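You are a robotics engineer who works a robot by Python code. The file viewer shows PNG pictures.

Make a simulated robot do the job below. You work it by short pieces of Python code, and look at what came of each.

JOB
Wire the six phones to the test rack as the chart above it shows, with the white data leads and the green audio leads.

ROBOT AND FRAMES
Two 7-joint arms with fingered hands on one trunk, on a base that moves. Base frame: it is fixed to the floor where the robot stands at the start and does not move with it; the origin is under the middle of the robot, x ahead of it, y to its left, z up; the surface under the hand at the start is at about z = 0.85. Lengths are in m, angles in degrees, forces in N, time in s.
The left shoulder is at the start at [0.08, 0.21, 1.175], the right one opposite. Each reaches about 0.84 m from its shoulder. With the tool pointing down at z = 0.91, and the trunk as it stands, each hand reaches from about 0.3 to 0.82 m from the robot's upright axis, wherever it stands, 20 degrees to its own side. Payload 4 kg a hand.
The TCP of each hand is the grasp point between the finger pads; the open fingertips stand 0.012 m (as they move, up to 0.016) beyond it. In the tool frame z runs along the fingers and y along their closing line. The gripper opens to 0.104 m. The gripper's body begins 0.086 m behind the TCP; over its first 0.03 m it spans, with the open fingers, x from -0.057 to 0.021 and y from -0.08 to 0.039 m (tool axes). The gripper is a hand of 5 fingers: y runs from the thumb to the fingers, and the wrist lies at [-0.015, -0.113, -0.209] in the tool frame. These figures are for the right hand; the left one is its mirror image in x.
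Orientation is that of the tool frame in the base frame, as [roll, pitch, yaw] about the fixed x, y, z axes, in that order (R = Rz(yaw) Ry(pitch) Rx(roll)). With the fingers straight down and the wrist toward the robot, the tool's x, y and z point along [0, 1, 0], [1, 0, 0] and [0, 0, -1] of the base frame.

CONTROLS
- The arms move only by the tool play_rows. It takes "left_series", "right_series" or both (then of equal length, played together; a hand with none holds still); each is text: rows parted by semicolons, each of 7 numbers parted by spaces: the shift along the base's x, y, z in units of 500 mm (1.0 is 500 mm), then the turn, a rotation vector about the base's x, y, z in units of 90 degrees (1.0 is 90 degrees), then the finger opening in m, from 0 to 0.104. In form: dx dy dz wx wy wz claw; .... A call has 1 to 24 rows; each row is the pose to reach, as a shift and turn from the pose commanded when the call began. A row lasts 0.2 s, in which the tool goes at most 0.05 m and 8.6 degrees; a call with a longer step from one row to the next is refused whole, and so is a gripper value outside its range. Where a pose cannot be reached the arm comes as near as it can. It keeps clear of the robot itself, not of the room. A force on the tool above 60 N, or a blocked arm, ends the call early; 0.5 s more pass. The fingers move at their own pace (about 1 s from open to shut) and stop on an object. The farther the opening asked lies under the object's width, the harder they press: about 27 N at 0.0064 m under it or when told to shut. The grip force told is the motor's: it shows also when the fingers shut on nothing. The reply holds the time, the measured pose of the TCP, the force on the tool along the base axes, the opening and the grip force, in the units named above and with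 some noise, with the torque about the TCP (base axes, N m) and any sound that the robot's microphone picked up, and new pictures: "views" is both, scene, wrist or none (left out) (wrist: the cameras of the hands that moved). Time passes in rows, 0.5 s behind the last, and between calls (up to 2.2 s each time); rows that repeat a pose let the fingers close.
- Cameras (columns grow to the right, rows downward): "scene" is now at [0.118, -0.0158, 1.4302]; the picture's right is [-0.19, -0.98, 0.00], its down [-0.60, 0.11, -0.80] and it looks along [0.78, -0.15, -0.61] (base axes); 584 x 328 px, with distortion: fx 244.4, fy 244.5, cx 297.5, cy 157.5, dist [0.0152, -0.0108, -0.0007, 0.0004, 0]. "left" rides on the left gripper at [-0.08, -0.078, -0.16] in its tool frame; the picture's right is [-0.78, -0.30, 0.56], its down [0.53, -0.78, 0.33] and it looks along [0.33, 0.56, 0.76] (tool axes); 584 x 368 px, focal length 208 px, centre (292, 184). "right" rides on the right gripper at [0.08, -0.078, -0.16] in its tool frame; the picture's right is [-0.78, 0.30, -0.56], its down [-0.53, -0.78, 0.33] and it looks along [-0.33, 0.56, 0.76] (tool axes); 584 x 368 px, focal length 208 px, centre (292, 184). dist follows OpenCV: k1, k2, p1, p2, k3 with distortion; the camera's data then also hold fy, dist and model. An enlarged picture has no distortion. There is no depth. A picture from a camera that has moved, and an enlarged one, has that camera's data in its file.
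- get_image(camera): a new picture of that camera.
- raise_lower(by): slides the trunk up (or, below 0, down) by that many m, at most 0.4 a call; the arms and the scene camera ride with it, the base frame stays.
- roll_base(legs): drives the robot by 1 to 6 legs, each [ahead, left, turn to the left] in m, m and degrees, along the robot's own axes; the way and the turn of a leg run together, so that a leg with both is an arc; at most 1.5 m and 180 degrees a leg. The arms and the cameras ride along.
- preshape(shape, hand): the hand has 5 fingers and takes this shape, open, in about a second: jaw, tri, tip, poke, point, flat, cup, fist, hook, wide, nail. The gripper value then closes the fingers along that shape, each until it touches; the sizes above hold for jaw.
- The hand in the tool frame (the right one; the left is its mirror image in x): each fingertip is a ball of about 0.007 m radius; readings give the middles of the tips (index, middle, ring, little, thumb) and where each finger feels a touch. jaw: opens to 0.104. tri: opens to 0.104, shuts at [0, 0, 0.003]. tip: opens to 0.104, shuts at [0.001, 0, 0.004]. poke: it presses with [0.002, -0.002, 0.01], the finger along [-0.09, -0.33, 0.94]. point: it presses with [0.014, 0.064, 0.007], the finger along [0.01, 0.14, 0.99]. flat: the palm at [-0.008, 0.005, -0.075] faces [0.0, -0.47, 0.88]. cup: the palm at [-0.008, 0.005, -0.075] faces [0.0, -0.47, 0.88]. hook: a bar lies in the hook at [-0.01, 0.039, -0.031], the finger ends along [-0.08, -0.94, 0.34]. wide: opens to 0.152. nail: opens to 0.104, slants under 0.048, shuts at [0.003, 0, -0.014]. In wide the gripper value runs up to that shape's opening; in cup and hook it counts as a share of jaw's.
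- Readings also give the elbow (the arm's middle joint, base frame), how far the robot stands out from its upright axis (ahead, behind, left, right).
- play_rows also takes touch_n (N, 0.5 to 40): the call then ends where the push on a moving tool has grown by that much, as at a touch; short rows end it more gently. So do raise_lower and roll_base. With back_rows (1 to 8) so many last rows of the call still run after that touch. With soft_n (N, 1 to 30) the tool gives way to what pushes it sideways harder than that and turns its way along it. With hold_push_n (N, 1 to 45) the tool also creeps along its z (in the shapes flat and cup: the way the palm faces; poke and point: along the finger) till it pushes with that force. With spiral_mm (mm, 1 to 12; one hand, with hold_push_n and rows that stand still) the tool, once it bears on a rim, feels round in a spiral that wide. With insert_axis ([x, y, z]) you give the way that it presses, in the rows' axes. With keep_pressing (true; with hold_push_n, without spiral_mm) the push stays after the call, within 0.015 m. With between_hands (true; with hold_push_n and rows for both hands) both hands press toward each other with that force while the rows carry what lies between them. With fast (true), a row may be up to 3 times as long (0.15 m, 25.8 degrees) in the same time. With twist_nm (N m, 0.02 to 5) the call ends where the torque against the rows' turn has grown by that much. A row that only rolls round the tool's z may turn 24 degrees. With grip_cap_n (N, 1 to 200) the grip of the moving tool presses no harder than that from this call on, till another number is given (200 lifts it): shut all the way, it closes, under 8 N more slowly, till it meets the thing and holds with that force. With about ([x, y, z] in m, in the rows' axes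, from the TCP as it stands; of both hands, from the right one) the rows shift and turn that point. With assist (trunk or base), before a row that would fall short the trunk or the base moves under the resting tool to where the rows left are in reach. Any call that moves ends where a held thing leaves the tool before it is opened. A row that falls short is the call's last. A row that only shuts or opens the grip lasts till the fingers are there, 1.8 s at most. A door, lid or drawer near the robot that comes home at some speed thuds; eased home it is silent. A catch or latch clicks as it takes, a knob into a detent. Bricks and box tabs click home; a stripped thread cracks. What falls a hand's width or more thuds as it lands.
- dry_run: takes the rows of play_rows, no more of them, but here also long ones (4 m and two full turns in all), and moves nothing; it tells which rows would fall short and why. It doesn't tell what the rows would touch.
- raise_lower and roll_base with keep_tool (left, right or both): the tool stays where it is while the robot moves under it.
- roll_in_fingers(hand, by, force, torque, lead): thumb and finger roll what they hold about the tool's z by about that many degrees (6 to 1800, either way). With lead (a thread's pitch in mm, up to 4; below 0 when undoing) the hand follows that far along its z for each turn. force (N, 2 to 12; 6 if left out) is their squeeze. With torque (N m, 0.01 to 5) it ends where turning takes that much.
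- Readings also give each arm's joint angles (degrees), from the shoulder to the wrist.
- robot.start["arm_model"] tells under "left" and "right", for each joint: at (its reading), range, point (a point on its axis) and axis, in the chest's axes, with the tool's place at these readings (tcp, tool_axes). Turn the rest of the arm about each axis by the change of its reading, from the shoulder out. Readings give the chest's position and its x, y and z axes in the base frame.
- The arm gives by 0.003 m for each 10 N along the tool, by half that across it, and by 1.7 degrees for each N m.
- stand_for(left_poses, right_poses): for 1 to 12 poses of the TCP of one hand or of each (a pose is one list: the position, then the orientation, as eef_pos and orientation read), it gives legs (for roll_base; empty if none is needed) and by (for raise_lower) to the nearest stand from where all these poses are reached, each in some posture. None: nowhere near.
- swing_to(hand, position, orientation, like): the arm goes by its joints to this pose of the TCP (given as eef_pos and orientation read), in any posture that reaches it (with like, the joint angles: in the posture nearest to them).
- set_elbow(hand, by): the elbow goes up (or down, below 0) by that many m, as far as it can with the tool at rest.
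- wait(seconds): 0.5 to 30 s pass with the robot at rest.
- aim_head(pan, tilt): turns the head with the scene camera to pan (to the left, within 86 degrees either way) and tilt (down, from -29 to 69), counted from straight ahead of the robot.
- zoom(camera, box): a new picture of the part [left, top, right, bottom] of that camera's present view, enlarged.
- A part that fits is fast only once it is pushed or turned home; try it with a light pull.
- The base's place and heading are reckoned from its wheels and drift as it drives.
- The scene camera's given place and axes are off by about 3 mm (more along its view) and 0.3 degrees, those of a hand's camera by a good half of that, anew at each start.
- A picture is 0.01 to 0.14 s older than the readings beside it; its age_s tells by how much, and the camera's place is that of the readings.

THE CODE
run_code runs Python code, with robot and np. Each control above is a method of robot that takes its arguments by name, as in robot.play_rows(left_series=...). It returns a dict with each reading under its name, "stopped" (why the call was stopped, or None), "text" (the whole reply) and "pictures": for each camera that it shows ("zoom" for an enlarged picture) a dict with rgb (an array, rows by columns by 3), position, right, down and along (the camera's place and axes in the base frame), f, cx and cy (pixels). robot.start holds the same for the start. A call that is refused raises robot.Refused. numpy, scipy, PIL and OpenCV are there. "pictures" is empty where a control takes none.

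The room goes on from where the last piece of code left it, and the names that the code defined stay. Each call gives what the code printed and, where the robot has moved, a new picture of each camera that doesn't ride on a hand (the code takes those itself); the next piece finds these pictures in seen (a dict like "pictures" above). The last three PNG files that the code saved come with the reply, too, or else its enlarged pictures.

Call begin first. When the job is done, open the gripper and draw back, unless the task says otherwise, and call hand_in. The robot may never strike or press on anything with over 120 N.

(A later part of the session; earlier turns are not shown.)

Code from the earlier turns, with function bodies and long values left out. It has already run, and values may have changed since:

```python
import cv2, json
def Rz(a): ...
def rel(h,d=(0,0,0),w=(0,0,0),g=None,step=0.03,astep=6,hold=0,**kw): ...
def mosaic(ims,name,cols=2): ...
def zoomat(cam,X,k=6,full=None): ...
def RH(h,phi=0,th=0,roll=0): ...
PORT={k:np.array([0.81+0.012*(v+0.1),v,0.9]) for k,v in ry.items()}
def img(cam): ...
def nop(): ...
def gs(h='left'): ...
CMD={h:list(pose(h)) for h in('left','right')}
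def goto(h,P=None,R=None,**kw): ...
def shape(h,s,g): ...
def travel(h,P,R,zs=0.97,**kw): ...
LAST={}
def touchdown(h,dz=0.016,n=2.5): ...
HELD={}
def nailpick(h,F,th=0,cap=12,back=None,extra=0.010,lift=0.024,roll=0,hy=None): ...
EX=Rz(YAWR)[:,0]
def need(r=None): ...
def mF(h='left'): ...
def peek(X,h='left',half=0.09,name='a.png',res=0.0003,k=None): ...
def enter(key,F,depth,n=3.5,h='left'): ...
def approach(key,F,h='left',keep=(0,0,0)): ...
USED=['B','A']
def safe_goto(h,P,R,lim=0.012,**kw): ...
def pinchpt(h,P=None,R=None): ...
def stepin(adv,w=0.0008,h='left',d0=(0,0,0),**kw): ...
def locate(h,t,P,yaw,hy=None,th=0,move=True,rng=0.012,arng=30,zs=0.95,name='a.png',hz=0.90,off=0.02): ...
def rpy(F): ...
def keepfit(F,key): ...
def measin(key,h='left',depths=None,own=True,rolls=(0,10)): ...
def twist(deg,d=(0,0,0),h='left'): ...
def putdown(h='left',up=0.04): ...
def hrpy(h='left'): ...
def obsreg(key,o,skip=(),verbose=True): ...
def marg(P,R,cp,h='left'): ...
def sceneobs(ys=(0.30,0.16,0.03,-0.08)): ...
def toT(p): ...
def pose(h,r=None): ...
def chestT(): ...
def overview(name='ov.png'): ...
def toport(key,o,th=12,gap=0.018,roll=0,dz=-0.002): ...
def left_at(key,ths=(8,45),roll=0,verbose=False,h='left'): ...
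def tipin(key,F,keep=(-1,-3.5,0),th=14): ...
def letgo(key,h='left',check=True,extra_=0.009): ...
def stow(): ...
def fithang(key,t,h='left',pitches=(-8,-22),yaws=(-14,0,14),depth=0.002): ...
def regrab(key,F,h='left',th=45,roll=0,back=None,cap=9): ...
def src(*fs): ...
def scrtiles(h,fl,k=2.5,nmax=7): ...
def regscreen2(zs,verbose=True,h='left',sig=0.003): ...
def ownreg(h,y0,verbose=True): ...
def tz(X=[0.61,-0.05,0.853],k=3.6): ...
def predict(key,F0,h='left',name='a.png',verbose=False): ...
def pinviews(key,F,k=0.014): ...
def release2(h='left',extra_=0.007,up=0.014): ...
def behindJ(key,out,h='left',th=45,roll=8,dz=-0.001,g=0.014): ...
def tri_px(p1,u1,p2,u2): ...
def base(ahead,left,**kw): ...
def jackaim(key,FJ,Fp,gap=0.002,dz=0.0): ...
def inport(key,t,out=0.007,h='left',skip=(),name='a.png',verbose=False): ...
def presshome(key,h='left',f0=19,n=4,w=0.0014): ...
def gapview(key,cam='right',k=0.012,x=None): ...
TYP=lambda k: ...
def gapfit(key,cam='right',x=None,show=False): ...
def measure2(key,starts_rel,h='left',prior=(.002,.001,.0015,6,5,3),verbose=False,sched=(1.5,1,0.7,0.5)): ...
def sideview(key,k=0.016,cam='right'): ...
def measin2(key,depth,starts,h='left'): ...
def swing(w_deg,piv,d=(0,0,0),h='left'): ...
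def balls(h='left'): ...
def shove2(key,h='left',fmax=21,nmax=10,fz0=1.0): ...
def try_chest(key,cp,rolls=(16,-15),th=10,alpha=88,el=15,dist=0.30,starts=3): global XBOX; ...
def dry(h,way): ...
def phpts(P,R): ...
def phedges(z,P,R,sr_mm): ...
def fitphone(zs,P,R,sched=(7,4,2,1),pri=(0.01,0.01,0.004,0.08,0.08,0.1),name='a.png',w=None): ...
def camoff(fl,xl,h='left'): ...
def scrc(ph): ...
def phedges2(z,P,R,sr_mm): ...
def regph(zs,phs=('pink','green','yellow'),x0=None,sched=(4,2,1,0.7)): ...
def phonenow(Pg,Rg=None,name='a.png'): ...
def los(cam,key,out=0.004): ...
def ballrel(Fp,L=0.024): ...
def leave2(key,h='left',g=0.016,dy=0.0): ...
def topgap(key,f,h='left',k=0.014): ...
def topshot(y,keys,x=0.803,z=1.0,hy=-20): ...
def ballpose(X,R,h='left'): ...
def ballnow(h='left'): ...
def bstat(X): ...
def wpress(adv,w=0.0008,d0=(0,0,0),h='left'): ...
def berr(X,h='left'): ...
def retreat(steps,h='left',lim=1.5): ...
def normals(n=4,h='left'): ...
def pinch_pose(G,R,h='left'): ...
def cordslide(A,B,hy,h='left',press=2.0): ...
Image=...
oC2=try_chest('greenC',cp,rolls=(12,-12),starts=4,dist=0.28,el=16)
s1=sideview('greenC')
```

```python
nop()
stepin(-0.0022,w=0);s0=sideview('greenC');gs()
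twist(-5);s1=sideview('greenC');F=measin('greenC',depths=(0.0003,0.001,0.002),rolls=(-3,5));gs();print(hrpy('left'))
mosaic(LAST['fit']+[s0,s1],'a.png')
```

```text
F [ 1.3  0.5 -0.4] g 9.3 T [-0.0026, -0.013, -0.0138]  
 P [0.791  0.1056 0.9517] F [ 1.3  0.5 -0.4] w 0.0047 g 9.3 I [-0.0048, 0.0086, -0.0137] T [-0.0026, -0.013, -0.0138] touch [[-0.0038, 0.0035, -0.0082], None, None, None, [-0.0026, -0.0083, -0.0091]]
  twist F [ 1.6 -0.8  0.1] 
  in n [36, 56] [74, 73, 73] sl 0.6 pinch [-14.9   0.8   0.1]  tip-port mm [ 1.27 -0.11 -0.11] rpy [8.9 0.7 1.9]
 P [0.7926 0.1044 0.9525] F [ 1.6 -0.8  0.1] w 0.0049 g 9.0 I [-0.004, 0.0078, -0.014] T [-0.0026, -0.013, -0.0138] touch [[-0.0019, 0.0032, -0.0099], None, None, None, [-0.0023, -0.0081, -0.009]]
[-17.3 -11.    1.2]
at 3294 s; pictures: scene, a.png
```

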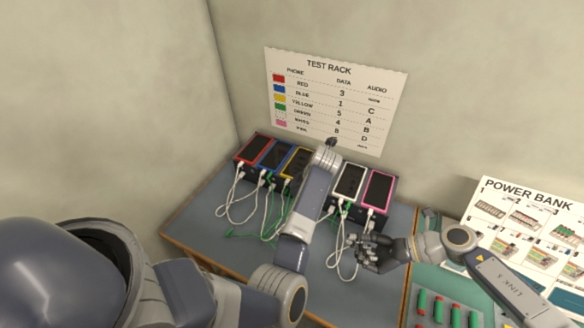

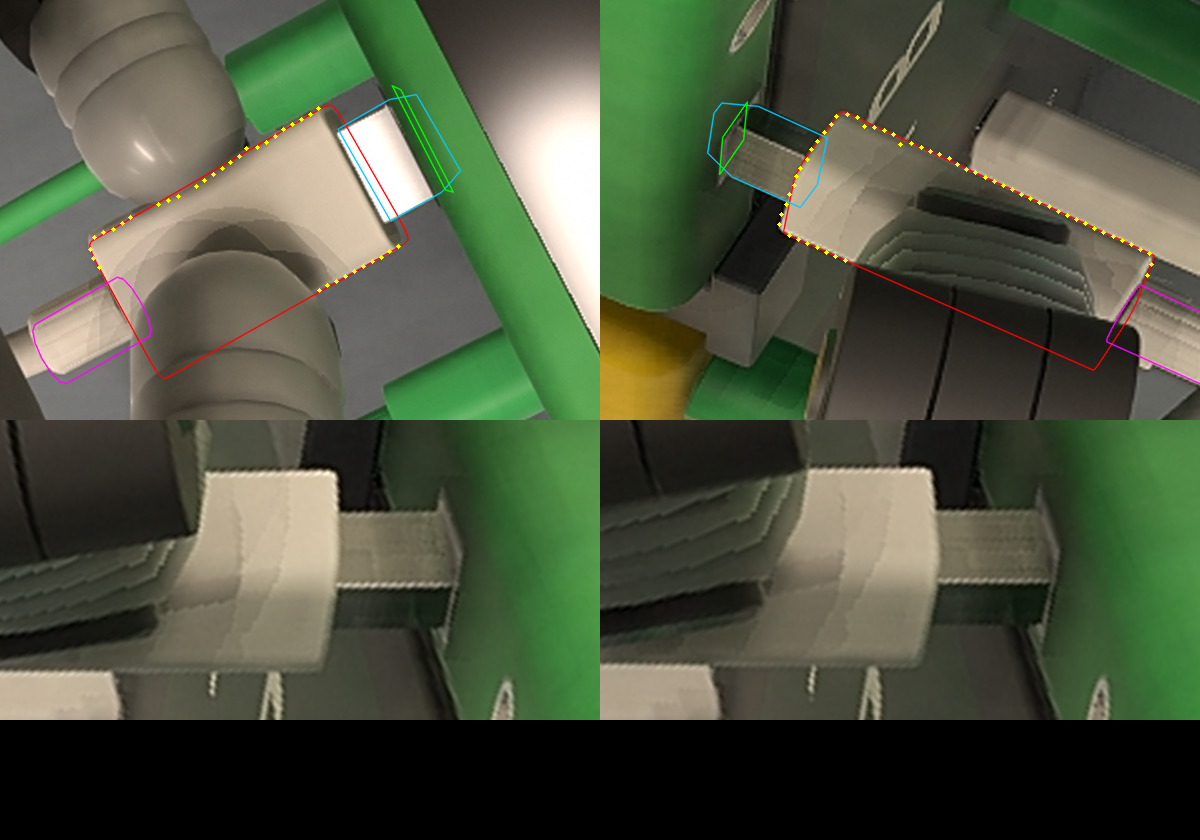

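```python
nop()
stepin(-0.0003,w=0.001);s0=sideview('greenC');gs()
stepin(-0.0005,w=0.001);s1=sideview('greenC');F=measin('greenC',depths=(0.0003,0.001,0.002),rolls=(-3,5));gs();print(hrpy('left'))
mosaic(LAST['fit']+[s0,s1],'a.png')
```

```text
F [0.6 0.2 0.8] g 8.7 T [-0.0026, -0.013, -0.0138]  
 P [0.7922 0.1047 0.9521] F [0.6 0.2 0.8] w 0.0049 g 8.7 I [-0.004, 0.0078, -0.014] T [-0.0026, -0.013, -0.0138] touch [[-0.0015, 0.0028, -0.0106], None, None, None, [-0.0022, -0.0081, -0.0095]]
  F [-0.1 -0.   1. ] g 9.1 T [-0.0026, -0.013, -0.0138]  
  in n [31, 49] [63, 63, 61] sl 1.4 pinch [-14.3  -1.2   0.6]  tip-port mm [-0.64 -0.28  0.03] rpy [ 9.3 -1.4  0.5]
 P [0.7903 0.1041 0.9519] F [-0.1 -0.   1. ] w 0.0048 g 9.1 I [-0.004, 0.0078, -0.014] T [-0.0026, -0.013, -0.0138] touch [[-0.0019, 0.0034, -0.0104], None, None, None, [-0.0031, -0.0079, -0.0091]]
[-17.3 -11.    1.2]
at 3297 s; pictures: scene, a.png
```

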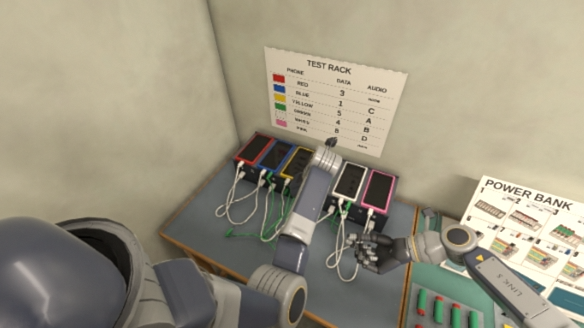

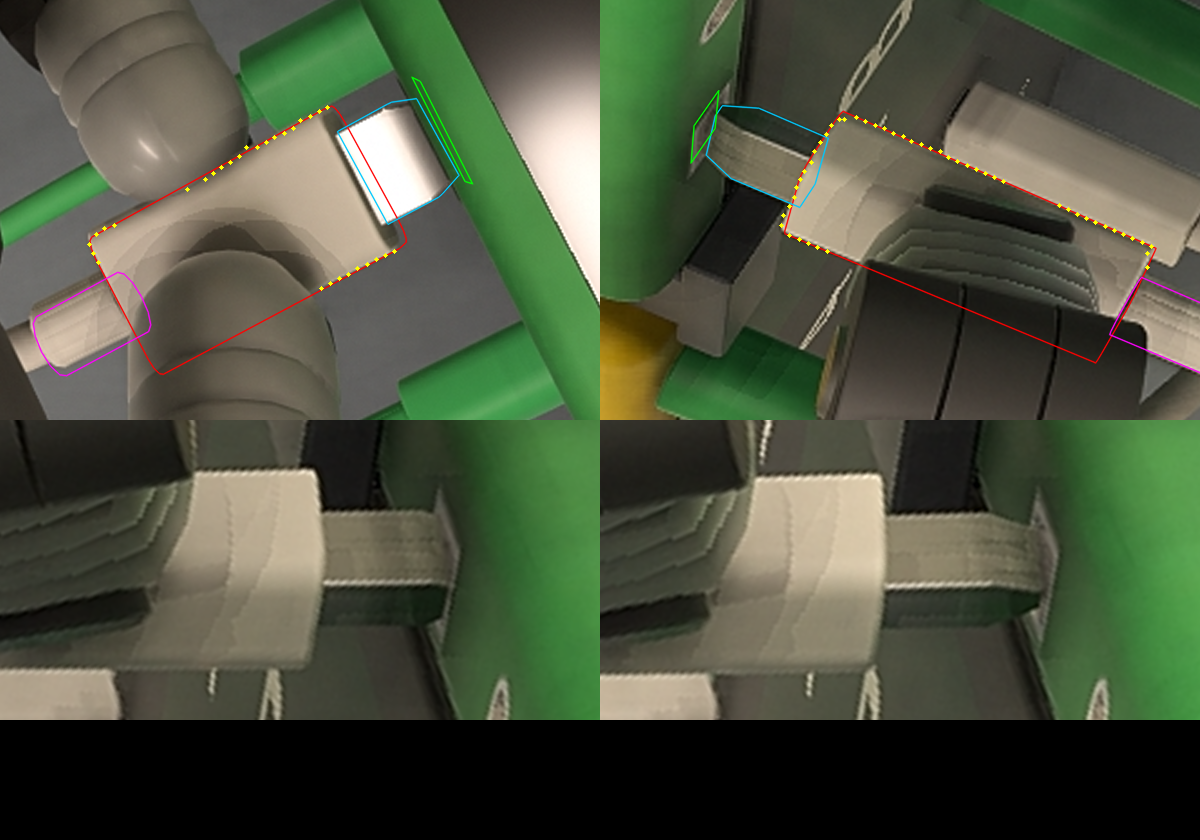

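```python
nop()
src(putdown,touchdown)
rel('left',-EX*0.012,step=0.003);gs()
goto('left',CMD['left'][0]+[-0.04,0,0],RH('left',0,8,-5),step=0.01);need();gs()
goto('left',[0.66,0.085,0.925],RH('left',-10,0,0),step=0.01);need();gs()
im=peek([0.63,0.08],half=0.09,name='b.png')
```

```text
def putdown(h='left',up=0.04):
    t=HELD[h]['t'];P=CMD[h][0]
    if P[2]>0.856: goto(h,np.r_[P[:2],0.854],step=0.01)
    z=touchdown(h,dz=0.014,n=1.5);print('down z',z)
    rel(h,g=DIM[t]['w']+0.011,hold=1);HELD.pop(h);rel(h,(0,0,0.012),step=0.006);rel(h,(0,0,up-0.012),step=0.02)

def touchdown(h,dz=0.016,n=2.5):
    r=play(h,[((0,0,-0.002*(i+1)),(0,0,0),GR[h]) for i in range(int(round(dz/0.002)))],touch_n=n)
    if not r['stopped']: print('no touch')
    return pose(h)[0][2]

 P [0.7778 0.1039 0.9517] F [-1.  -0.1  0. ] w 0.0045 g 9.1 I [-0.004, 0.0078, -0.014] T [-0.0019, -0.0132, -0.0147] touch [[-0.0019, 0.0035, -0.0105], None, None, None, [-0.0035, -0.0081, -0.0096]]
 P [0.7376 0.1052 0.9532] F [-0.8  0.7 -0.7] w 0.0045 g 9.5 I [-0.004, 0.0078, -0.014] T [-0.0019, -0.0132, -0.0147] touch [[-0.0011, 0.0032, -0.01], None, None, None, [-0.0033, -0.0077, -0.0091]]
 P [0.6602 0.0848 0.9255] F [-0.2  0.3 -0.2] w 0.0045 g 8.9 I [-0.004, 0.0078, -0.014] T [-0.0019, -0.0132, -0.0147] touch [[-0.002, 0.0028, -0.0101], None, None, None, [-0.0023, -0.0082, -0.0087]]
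at 3302 s; pictures: scene, b.png
```

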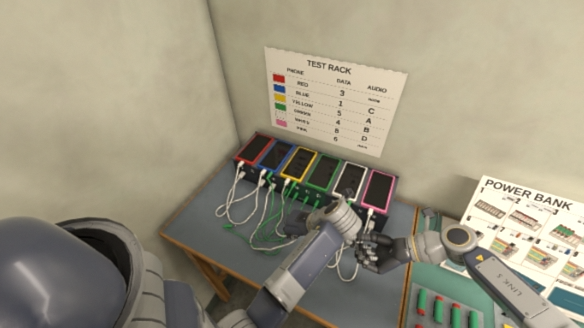

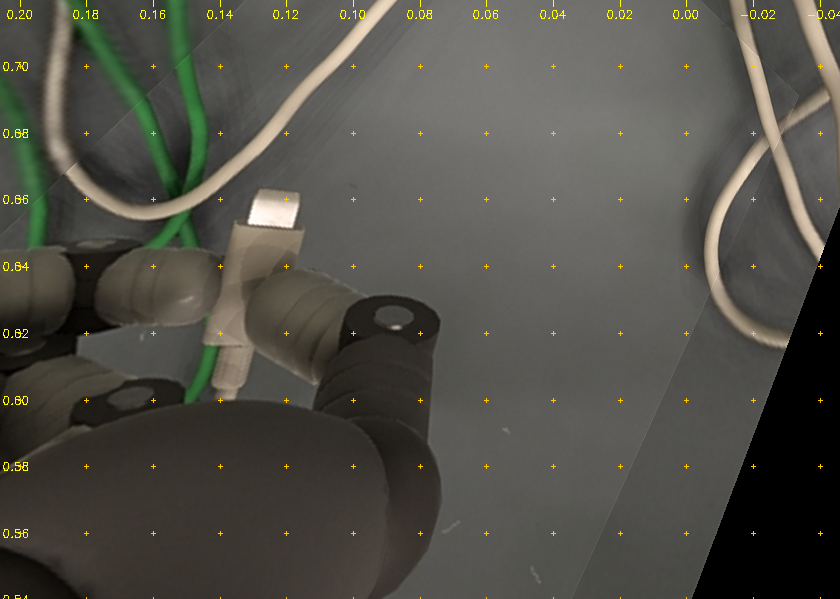

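```python
nop()
safe_goto('right',CMD['right'][0]+[-0.02,-0.12,0.03],CMD['right'][1])
safe_goto('left',[0.615,0.068,0.885],RH('left',-25,0,0),step=0.01);need();gs()
putdown('left');gs()
G=CMD['left'][0]
F=locate('left','C',G[:2]+Rz(-25)[:2,0]*0.017,-25,hy=-25,hz=0.90,zs=0.9)
```

```text
P [0.6142 0.0678 0.8851] F [-0.4  0.9  0.2] w 0.0039 g 8.9 I [-0.004, 0.0092, -0.0131] T [-0.0023, -0.0121, -0.0148] touch [[-0.0026, 0.0042, -0.0112], None, None, None, [-0.0018, -0.0069, -0.0083]]
down z 0.846
 P [0.6155 0.0666 0.8877] F [-0.   0.4  0. ] w 0.0231 g 0.0 I [-0.0025, 0.0194, -0.013] T [-0.002, -0.02, -0.0149] touch [None, None, None, None, None]
loc [0.6298 0.0492 0.853 ] -65.7 [61, 50, 43, 13, 63] [ -0.9  -1.2 -65.7]
at 3312 s; pictures: scene, a.png
```

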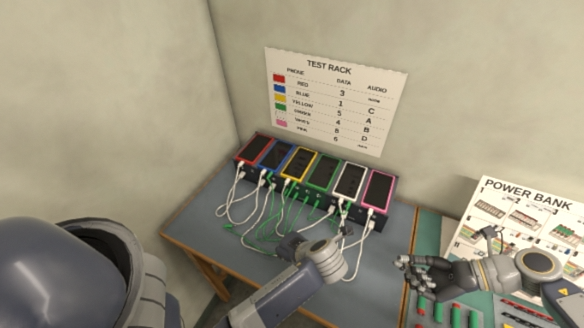

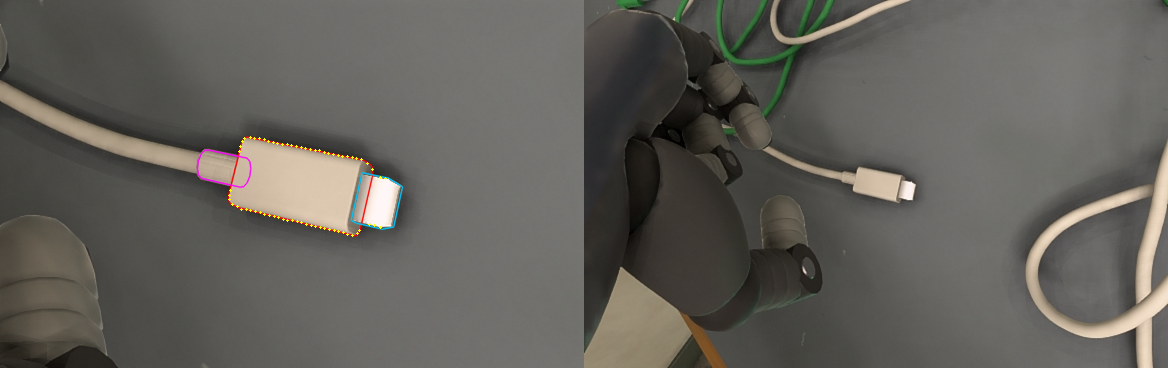

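```python
nop()
ok=nailpick('left',F,cap=8,back=0.0175,roll=5);print(ok)
if ok:
    safe_goto('left',[0.655,0.09,0.94],RH('left',0,8,0),step=0.012,astep=5);need();gs()
    mosaic(LAST['pk']+[zoomat('left',pinchpt('left'),6)],'a.png')
```

```text
P [0.6226 0.0676 0.8449] F [-0.5  0.   0.8] w 0.0228 g 0.1 I [-0.0025, 0.0194, -0.013] T [-0.0032, -0.0189, -0.0151] touch [None, None, None, None, [-0.0005, -0.0208, -0.007]]
 P [0.6232 0.0684 0.8437] F [-1.5  0.1  3.4] w 0.0072 g 5.1 I [-0.0041, 0.0101, -0.0128] T [-0.0034, -0.013, -0.0165] touch [[-0.002, 0.0055, -0.0109], None, None, None, [-0.0037, -0.0076, -0.0125]]
 P [0.6225 0.069  0.8676] F [-0.2  0.3 -0.4] w 0.0066 g 5.2 I [-0.0041, 0.0101, -0.0128] T [-0.003, -0.0139, -0.0154] touch [[-0.0002, 0.0048, -0.0077], None, None, None, [-0.002, -0.0067, -0.0098]]
 P [0.6227 0.069  0.8674] F [ 0.2  0.1 -0. ] w 0.0059 g 8.2 I [-0.0025, 0.009, -0.0128] T [-0.003, -0.0139, -0.0154] touch [[-0.0008, 0.0044, -0.0072], None, None, None, [-0.0012, -0.0083, -0.0095]]
True
 P [0.6558 0.0887 0.9384] F [0.  0.6 0.2] w 0.0056 g 7.6 I [-0.0025, 0.009, -0.0128] T [-0.0026, -0.0129, -0.0152] touch [[0.0002, 0.0042, -0.0077], None, None, None, [-0.0016, -0.0082, -0.0097]]
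at 3325 s; pictures: scene, a.png
```

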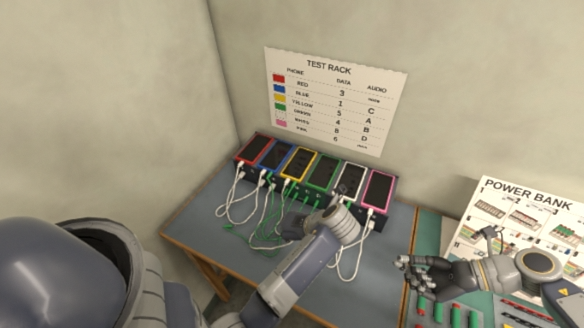

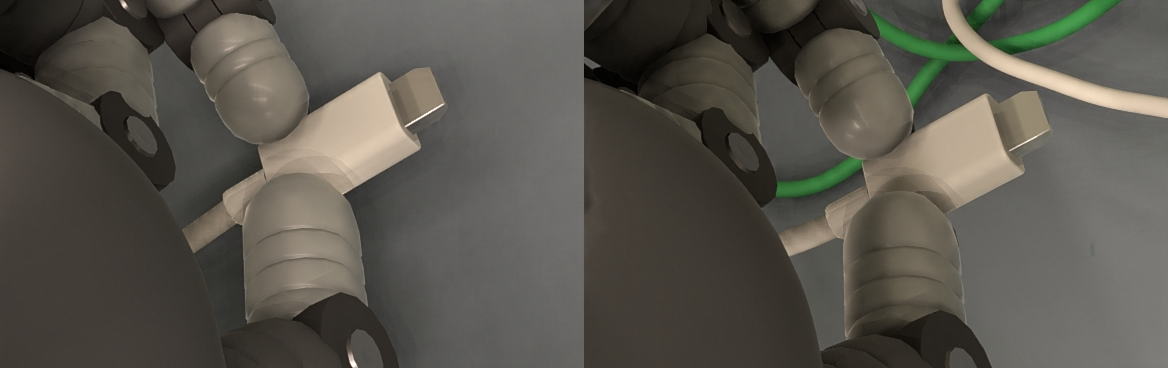

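```python
nop()
F=toport('greenC',oC2,th=10,gap=0.02,roll=8);keepfit(F,'greenC');mosaic(LAST['fit'],'a.png');print(mF('left'))
```

```text
P [0.7663 0.1085 0.9488] F [ 0.5  0.3 -0.1] w 0.0056 g 8.2 I [-0.0025, 0.009, -0.0128] T [-0.0026, -0.0129, -0.0152] touch [[0.0011, 0.0044, -0.0077], None, None, None, [-0.0018, -0.0085, -0.0106]]
track (20, array([1.  , 3.12]))
regscreen [-0.7 -1.4 -1.3  0.3  1.9  1.9] [141, 43] [175, 174, 77] 0.1
  fit re 0 n [41, 66] [94, 94, 94] in 0.94 sl -0.0 pinch [-20.   -0.2   0.4]  tip-port mm [-18.58  -1.48  -3.39] rpy [-3.  -3.9 -0.8]
  fit re 0 n [46, 67] [97, 95, 92] in 0.95 sl 0.7 pinch [-20.   -0.3   0.4]  tip-port mm [-18.56  -1.49  -3.4 ] rpy [-3.  -4.  -1.1]
[ 0.5378  0.2843 -0.1   ]
at 3330 s; pictures: scene, a.png
```

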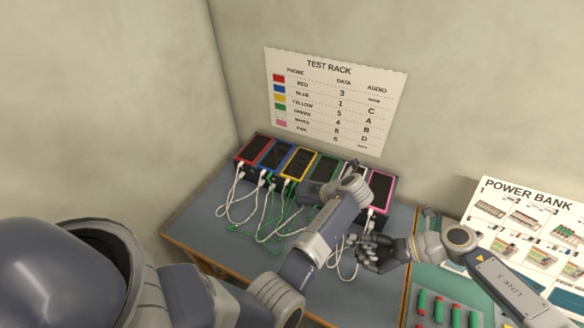

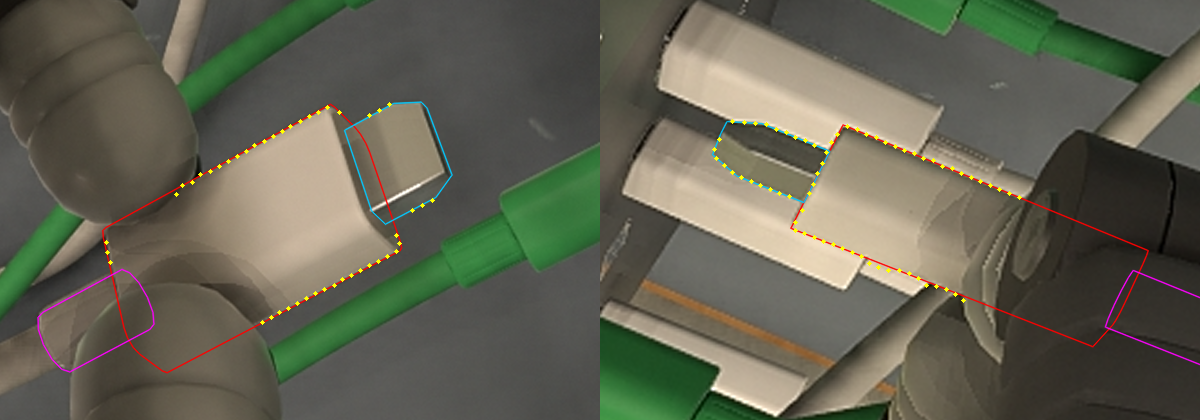

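```python
nop()
F=approach('greenC',F,keep=(1,-1.0,0));gs();print(hrpy('left'))
mosaic(LAST['fit']+[zoomat('left',PORT['greenC']+[-0.03,0.0,0],2.2),sideview('greenC')],'a.png')
```

```text
fit re 0 n [35, 69] [78, 77, 77] in 0.96 sl -0.4 pinch [-21.   -0.8   1.2]  tip-port mm [-4.81  0.03  0.55] rpy [ 5.9 -2.1 -1.3]
  fit re 0 n [33, 65] [82, 82, 81] in 0.93 sl -0.1 pinch [-20.9  -0.4   2.1]  tip-port mm [-2.59  0.18 -0.56] rpy [ 1.5 -1.3 -0.6]
 P [0.7809 0.11   0.9537] F [-0.1  0.6 -0.3] w 0.0056 g 7.5 I [-0.0025, 0.009, -0.0128] T [-0.0026, -0.0129, -0.0152] touch [[0.0004, 0.0038, -0.0071], None, None, None, [-0.0022, -0.0081, -0.01]]
[12.1 -6.9 -1.3]
at 3331 s; pictures: scene, a.png
```

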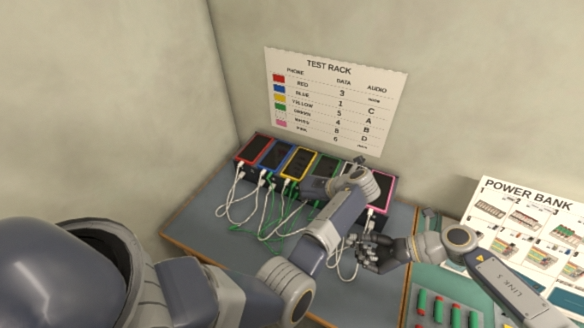

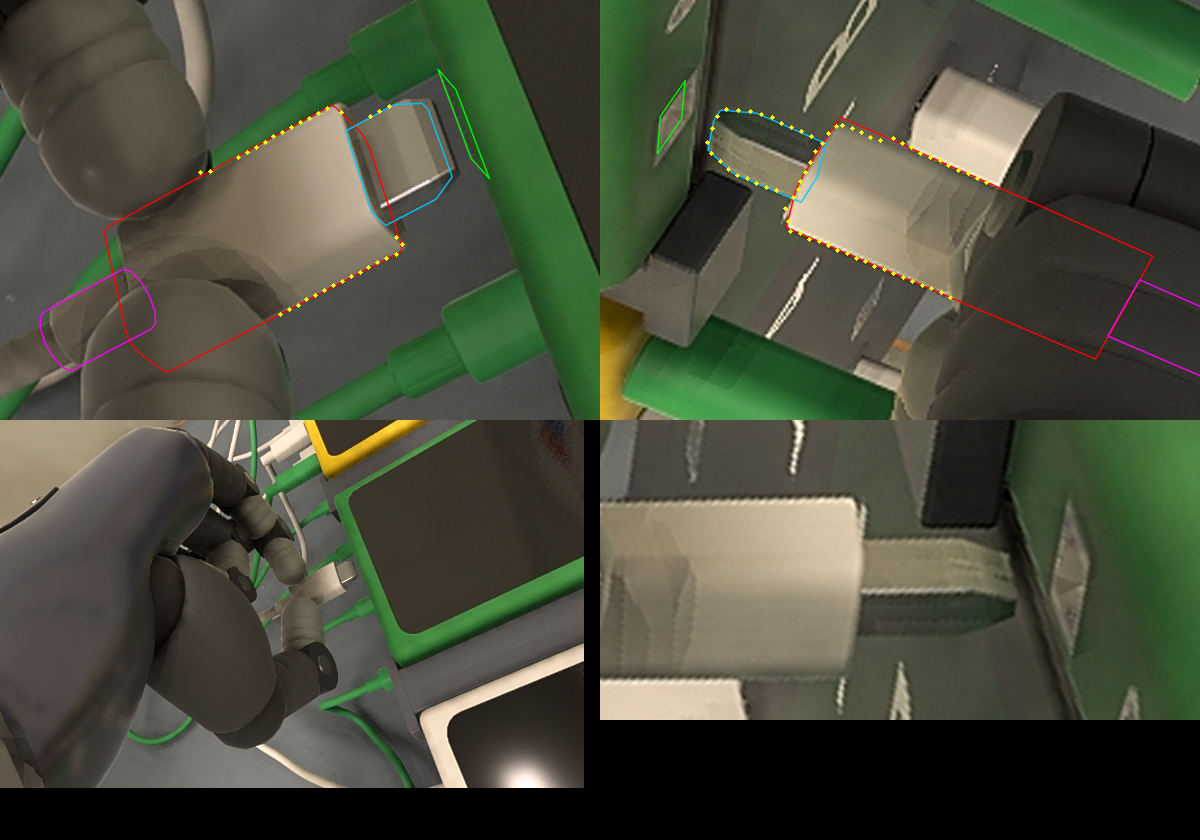

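```python
nop()
r=enter('greenC',F,0.0055,n=3);gs()
F=measin('greenC',rolls=(-3,4))
mosaic(LAST['fit']+[sideview('greenC')],'a.png')
```

```text
push stopped in row 7 (left hand): the force on the tool changed  [] P [0.7856 0.1086 0.9537] F [-1.   0.2  0.7] w 0.0056 g 8.1 I [-0.0025, 0.009, -0.0128] T [-0.0026, -0.0129, -0.0152] touch [[-0.0006, 0.0042, -0.0088], None, None, None, [-0.0004, -0.0077, -0.0089]]
 P [0.7856 0.1086 0.9537] F [-1.   0.2  0.7] w 0.0056 g 8.1 I [-0.0025, 0.009, -0.0128] T [-0.0026, -0.0129, -0.0152] touch [[-0.0006, 0.0042, -0.0088], None, None, None, [-0.0004, -0.0077, -0.0089]]
  in n [31, 41] [61, 60, 59] sl -0.6 pinch [-19.1  -0.2   0.3]  tip-port mm [1.34 0.01 0.5 ] rpy [-4.8 -2.   0.6]
at 3334 s; pictures: scene, a.png
```

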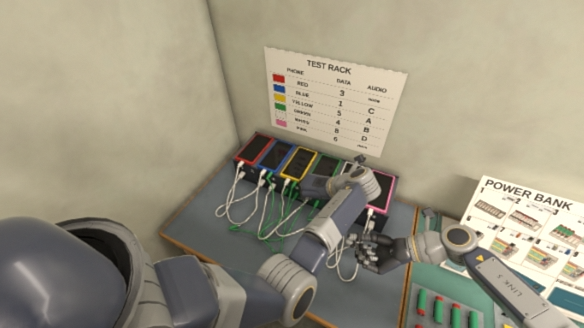

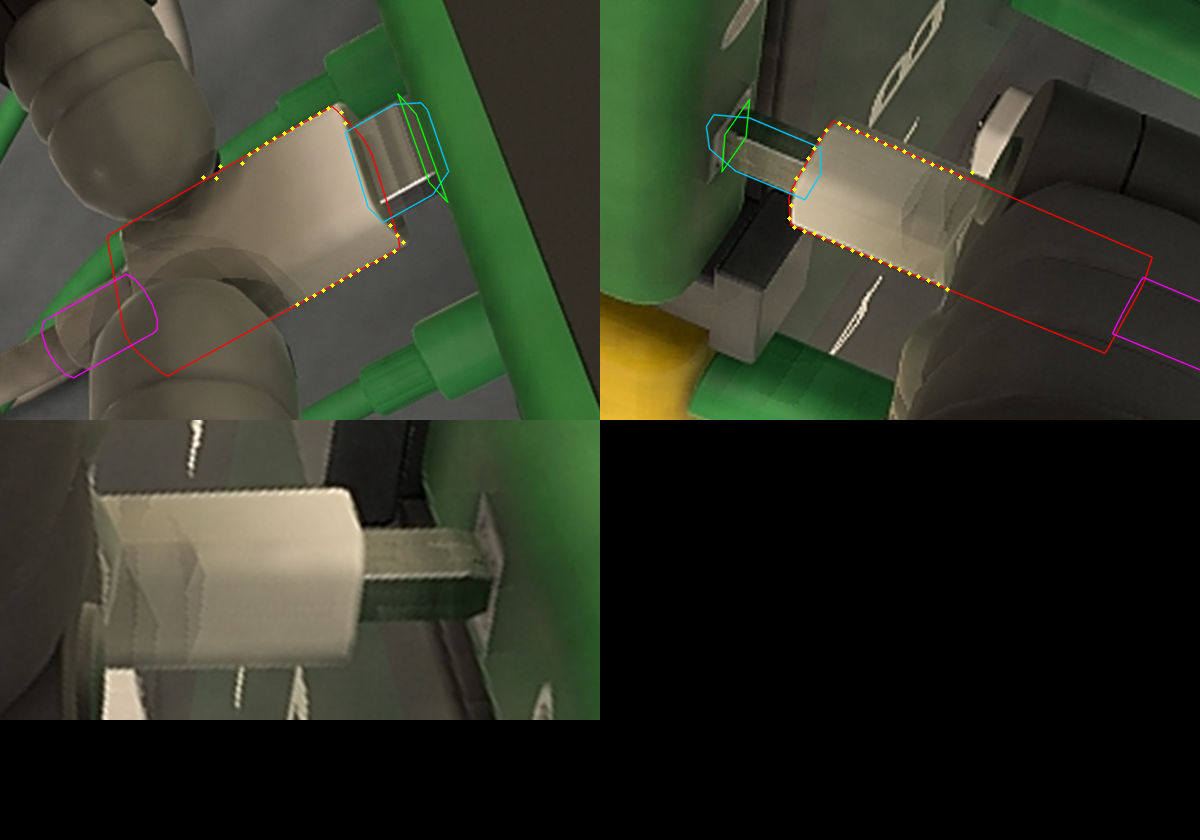

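```python
nop()
r=stepin(0.0016,w=0.0006);s0=sideview('greenC')
r=stepin(0.0012,w=0.0006,grip_cap_n=10);F=measin('greenC',depths=(0.0015,0.003,0.0045),rolls=(-3,3));gs()
mosaic(LAST['fit']+[s0,sideview('greenC')],'a.png')
```

```text
F [-3.2  0.2 -0.8] g 7.6 T [-0.0026, -0.0129, -0.0152]  
  F [-4.9  0.2  0. ] g 9.4 T [-0.0026, -0.0129, -0.0152]  
  in n [31, 37] [61, 61, 61] sl -0.6 pinch [-19.    0.6   0.2]  tip-port mm [ 1.84 -0.28  0.49] rpy [-3.1 -1.7  0. ]
 P [0.787  0.1098 0.953 ] F [-4.9  0.2  0. ] w 0.0053 g 9.4 I [-0.0038, 0.0097, -0.0126] T [-0.0026, -0.0129, -0.0152] touch [[0.0002, 0.0033, -0.0081], None, None, None, [-0.0014, -0.008, -0.0097]]
at 3337 s; pictures: scene, a.png
```

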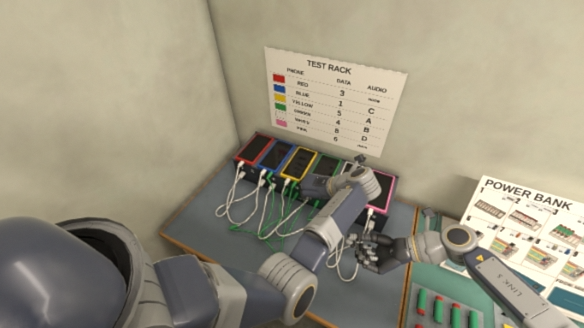

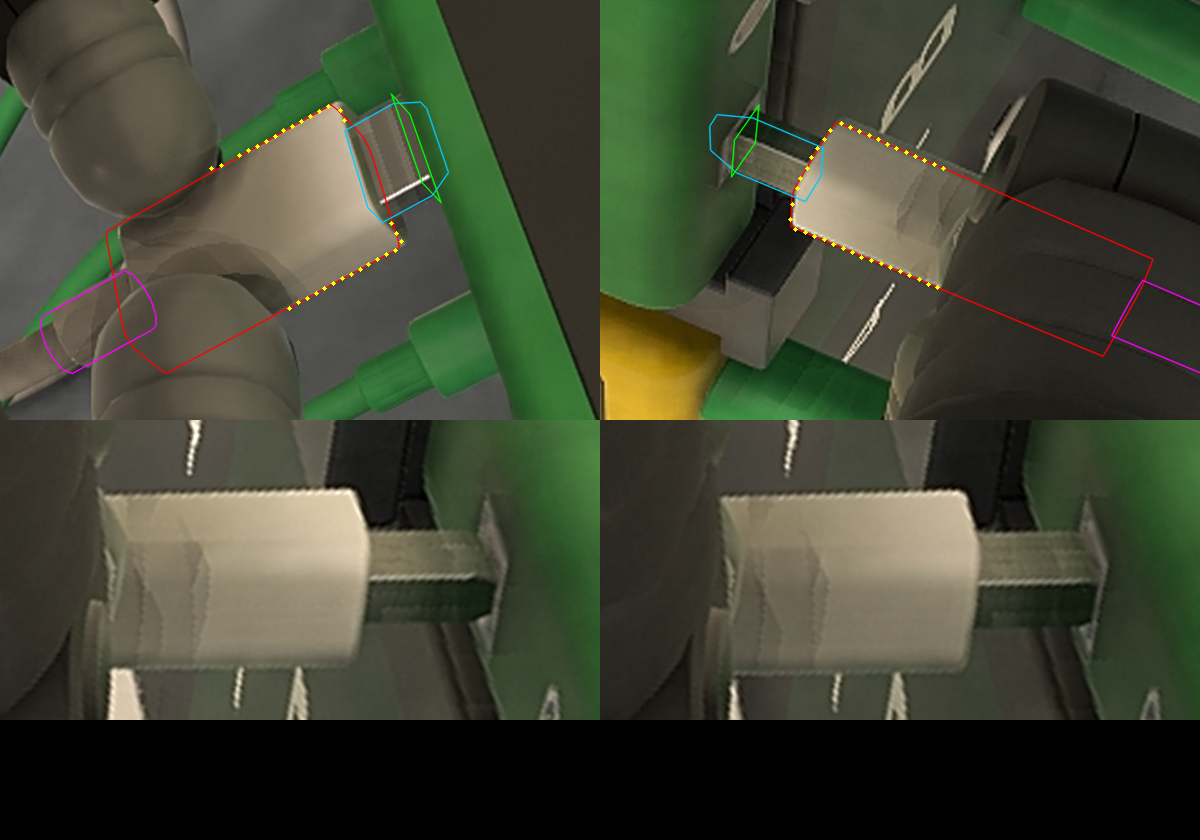

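```python
nop()
r=stepin(0.002,w=0.0007,grip_cap_n=14);F=measin('greenC',depths=(0.002,0.0035,0.005),rolls=(-3,3));gs()
mosaic(LAST['fit']+[sideview('greenC')],'a.png')
```

```text
F [-5.6 -0.2  0.3] g 13.8 T [-0.0026, -0.0129, -0.0152]  
  in n [30, 38] [63, 62, 62] sl -0.3 pinch [-18.7   0.4  -0.6]  tip-port mm [ 3.09 -0.25  0.46] rpy [-3.4 -1.5  0.9]
 P [0.7879 0.1086 0.9529] F [-5.6 -0.2  0.3] w 0.0051 g 13.8 I [-0.0038, 0.0097, -0.0126] T [-0.0026, -0.0129, -0.0152] touch [[0.0006, 0.0039, -0.008], None, None, None, [-0.0013, -0.0084, -0.0095]]
at 3338 s; pictures: scene, a.png
```

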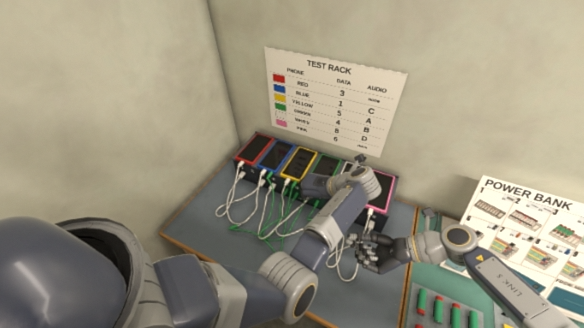

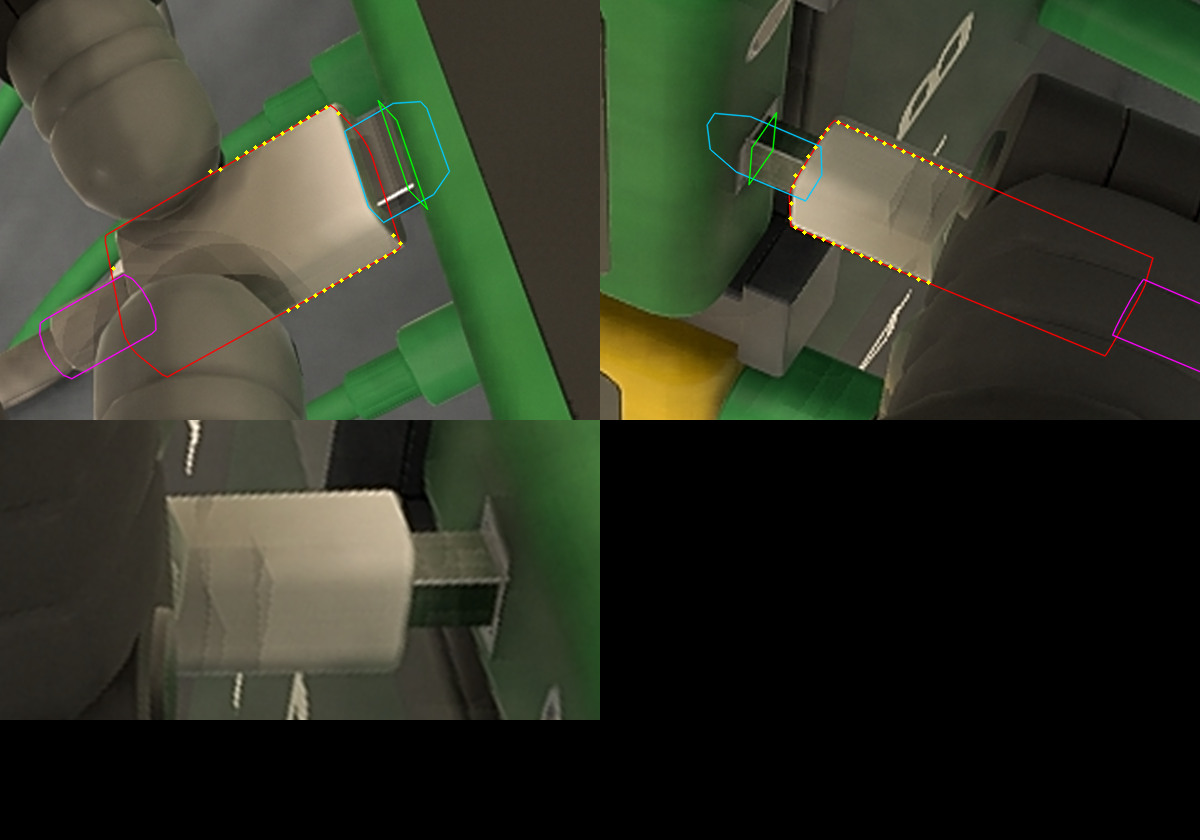

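```python
nop()
ims=[]
for i,cap in enumerate((18,21,22)):
    r=stepin(0.0022,w=0.0006,grip_cap_n=cap);F=measin('greenC',depths=(0.004,0.0055,0.0066),rolls=(0,));ims.append(sideview('greenC'))
    if r.get('heard') or r['stopped'] or -mF('left')[0]>12 or abs(rpy(F)[1])>6: break
gs();mosaic(LAST['fit']+ims[-2:],'a.png')
```

```text
F [-9.6 -0.3 -0.3] g 17.7 T [-0.0026, -0.0129, -0.0152]  
  in n [27, 35] [55, 52, 52] sl -2.1 pinch [-19.2  -0.3  -0.6]  tip-port mm [ 6.68 -0.19  0.45] rpy [-5.8 -0.2  0.6]
   >> ['heard: snap']
  F [-7.7 -0.9  0.1] g 20.8 T [-0.0026, -0.0129, -0.0152] snap 
  in n [21, 33] [48, 48, 40] sl 0.2 pinch [-20.3  -0.5  -0.2]  tip-port mm [ 6.99 -0.13  0.13] rpy [-1.7 -1.6 -1.1]
 P [0.7917 0.1094 0.9536] F [-7.7 -0.9  0.1] w 0.0043 g 20.8 I [-0.0038, 0.0097, -0.0126] T [-0.0026, -0.0129, -0.0152] touch [[-0.0011, 0.0044, -0.0079], None, None, None, [-0.0017, -0.0086, -0.0078]]
at 3341 s; pictures: scene, a.png
```

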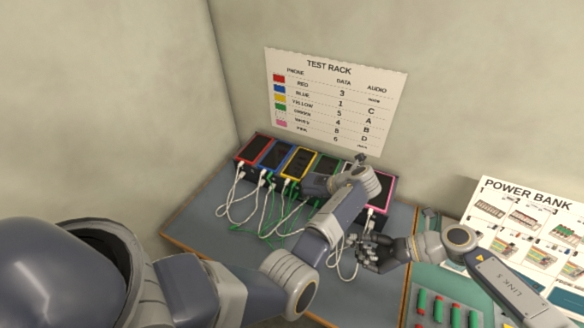

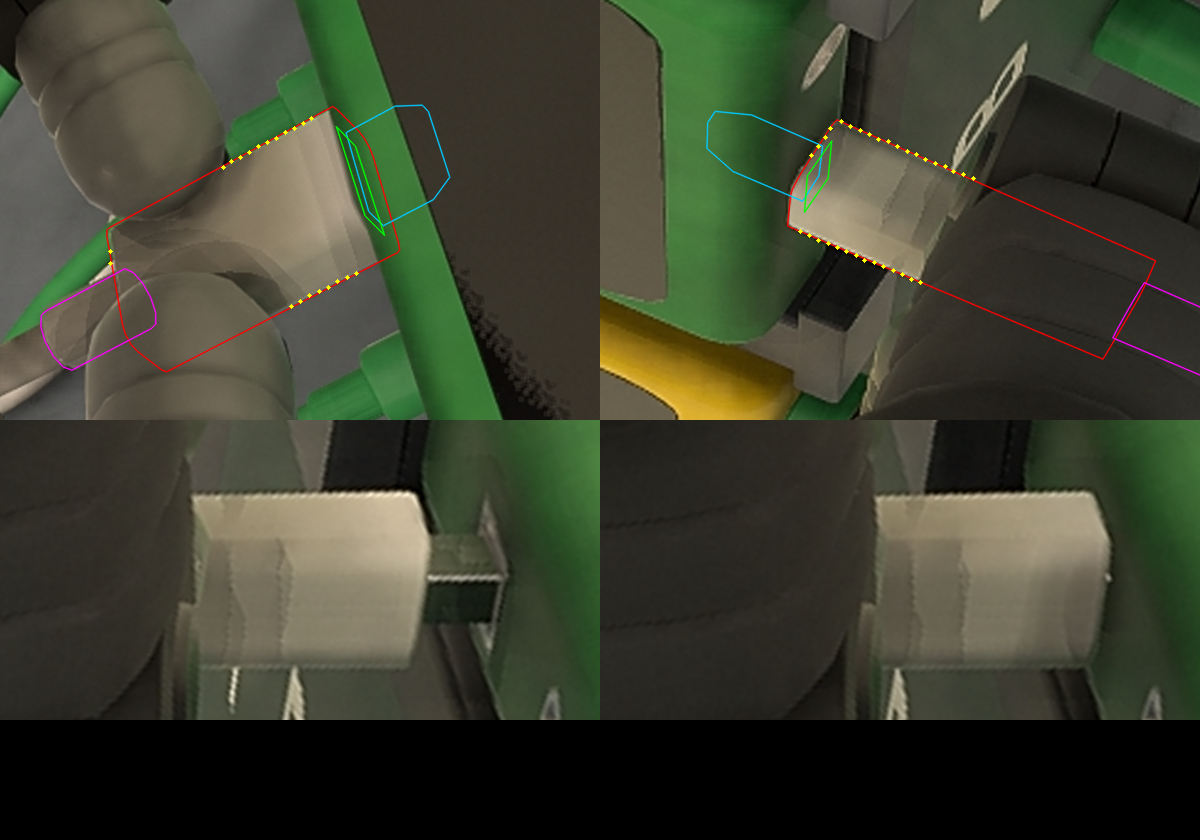

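```python
nop()
r=stepin(0.0012,w=0.0004);s0=sideview('greenC')
f=-mF('left')@EX
rel('left',-EX*max((f-3)*0.00045,0.0003),step=0.002,hold=3);gs()
rel('left',g=0.021,hold=3);gs();HELD.pop('left');USED.append('greenC');CMD['left']=list(pose('left'))
ok=retreat([(-0.002,0,0.005),(-0.002,0,0.008),(-0.006,0,0.012)])
mosaic([s0,sideview('greenC'),zoomat('left',PORT['greenC']+[-0.04,0.0,0],2.2),zoomat('right',PORT['greenC']+[-0.04,0.0,0],2.5)],'a.png')
```

```text
F [-9.6 -0.7  1. ] g 20.5 T [-0.0031, -0.0132, -0.0147]  
 P [0.7915 0.1088 0.9538] F [-5.1  0.2  0. ] w 0.0042 g 20.7 I [-0.004, 0.0076, -0.0128] T [-0.0031, -0.0132, -0.0147] touch [[-0.001, 0.0037, -0.0084], None, None, None, [-0.0013, -0.0073, -0.0085]]
 P [0.7923 0.109  0.9538] F [-0.2 -0.5  0. ] w 0.0209 g 0.1 I [-0.0027, 0.0187, -0.013] T [-0.003, -0.0194, -0.0154] touch [None, None, None, None, None]
   [0.7914 0.109  0.96  ] F [-0.2  0.1  0.2] []
   [0.7891 0.1092 0.9666] F [-0.2 -0.  -0.1] []
   [0.7833 0.1105 0.9771] F [0.2 0.1 0.1] []
at 3352 s; pictures: scene, a.png
```

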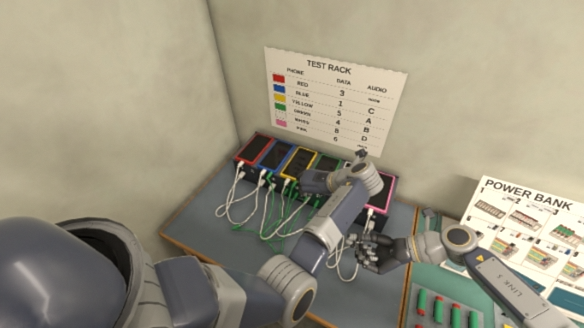

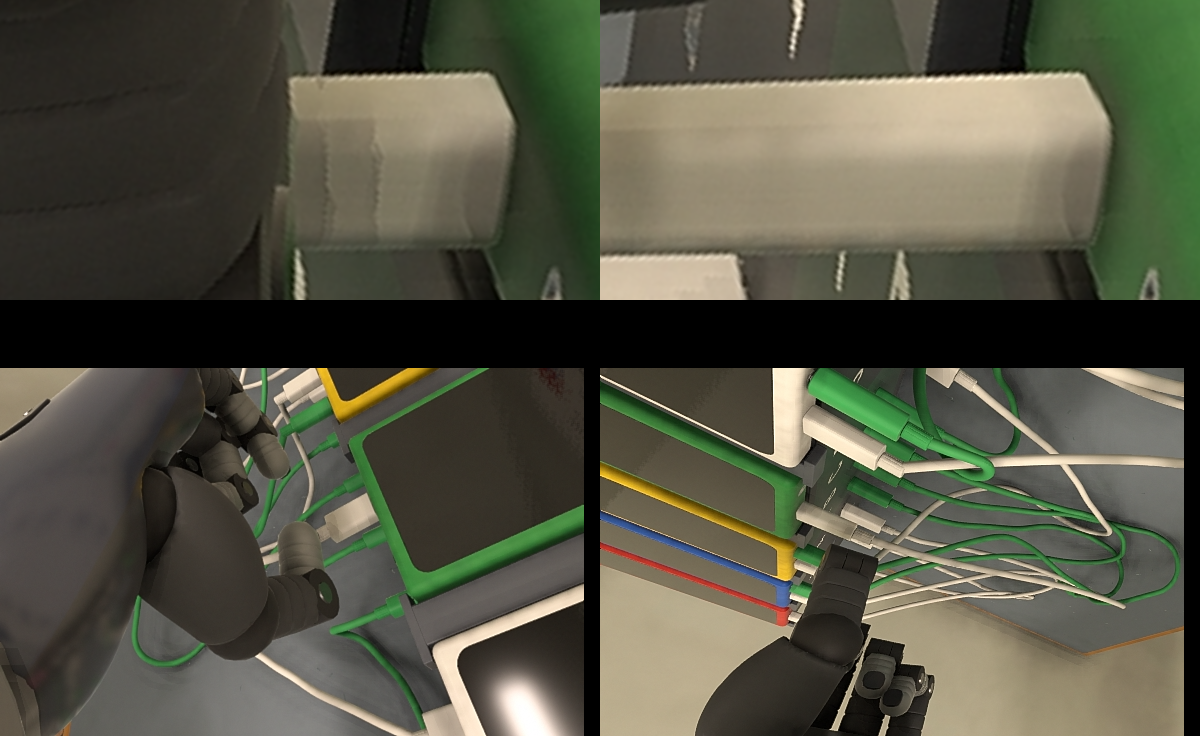

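```python
nop()
ok=retreat([(-0.015,0,0.025)])
if ok:
    goto('left',CMD['left'][0]+[-0.05,0.02,0.015],RH('left',-10,15,0));need()
    stow();overview()
```

```text
[0.7689 0.1096 1.0042] F [ 0.  -0.3 -0.1] []
at 3361 s; pictures: scene, ov.png
```

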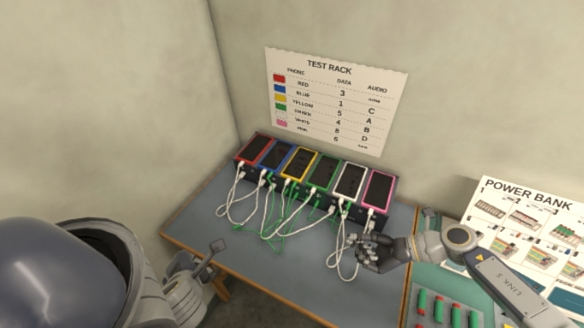

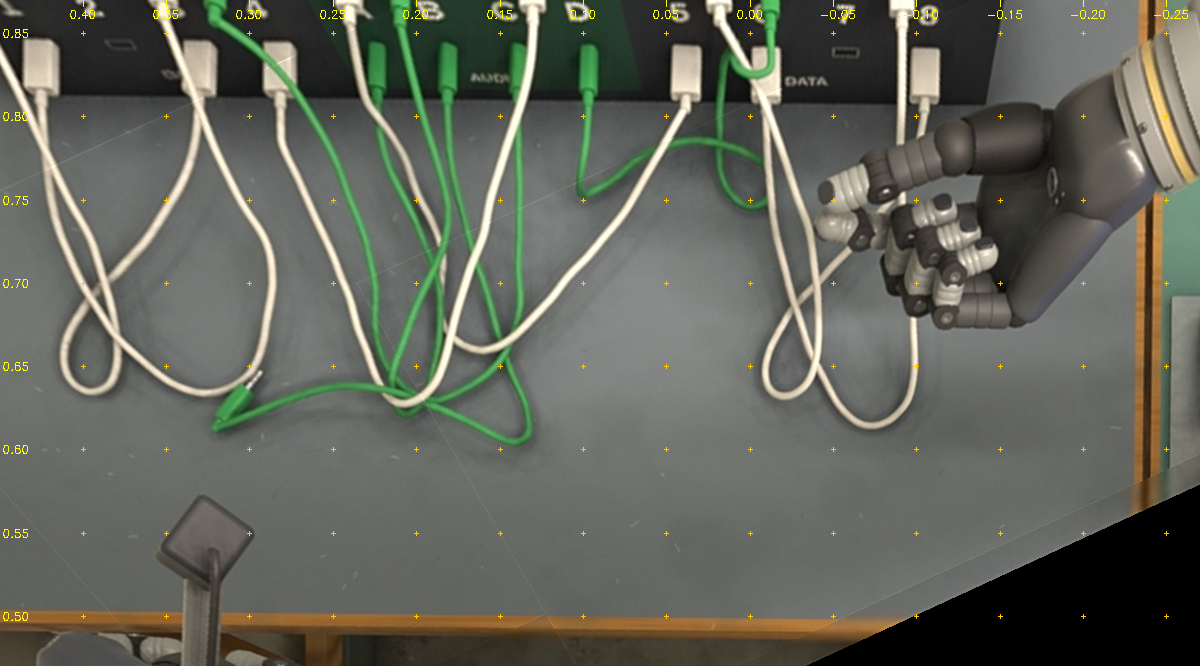

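```python
nop()
safe_goto('right',CMD['right'][0]+[-0.02,-0.12,0.03],CMD['right'][1])
shape('left','nail',0.018)
travel('left',[0.565,0.245,0.93],RH('left',-20,5,0),zs=0.97)
f=img('left')
Image.fromarray(cv2.resize(zoomat('left',[0.63,0.205,0.86],4,f)['rgb'],None,fx=2,fy=2,interpolation=cv2.INTER_CUBIC)).save('a.png')
im=peek([0.63,0.23],half=0.08,name='b.png')
Image.fromarray(cv2.resize(zoomat('right',[0.63,0.205,0.86],6)['rgb'],None,fx=2,fy=2,interpolation=cv2.INTER_CUBIC)).save('c.png')
```

```text
at 3365 s; pictures: scene, a.png, b.png, c.png
```

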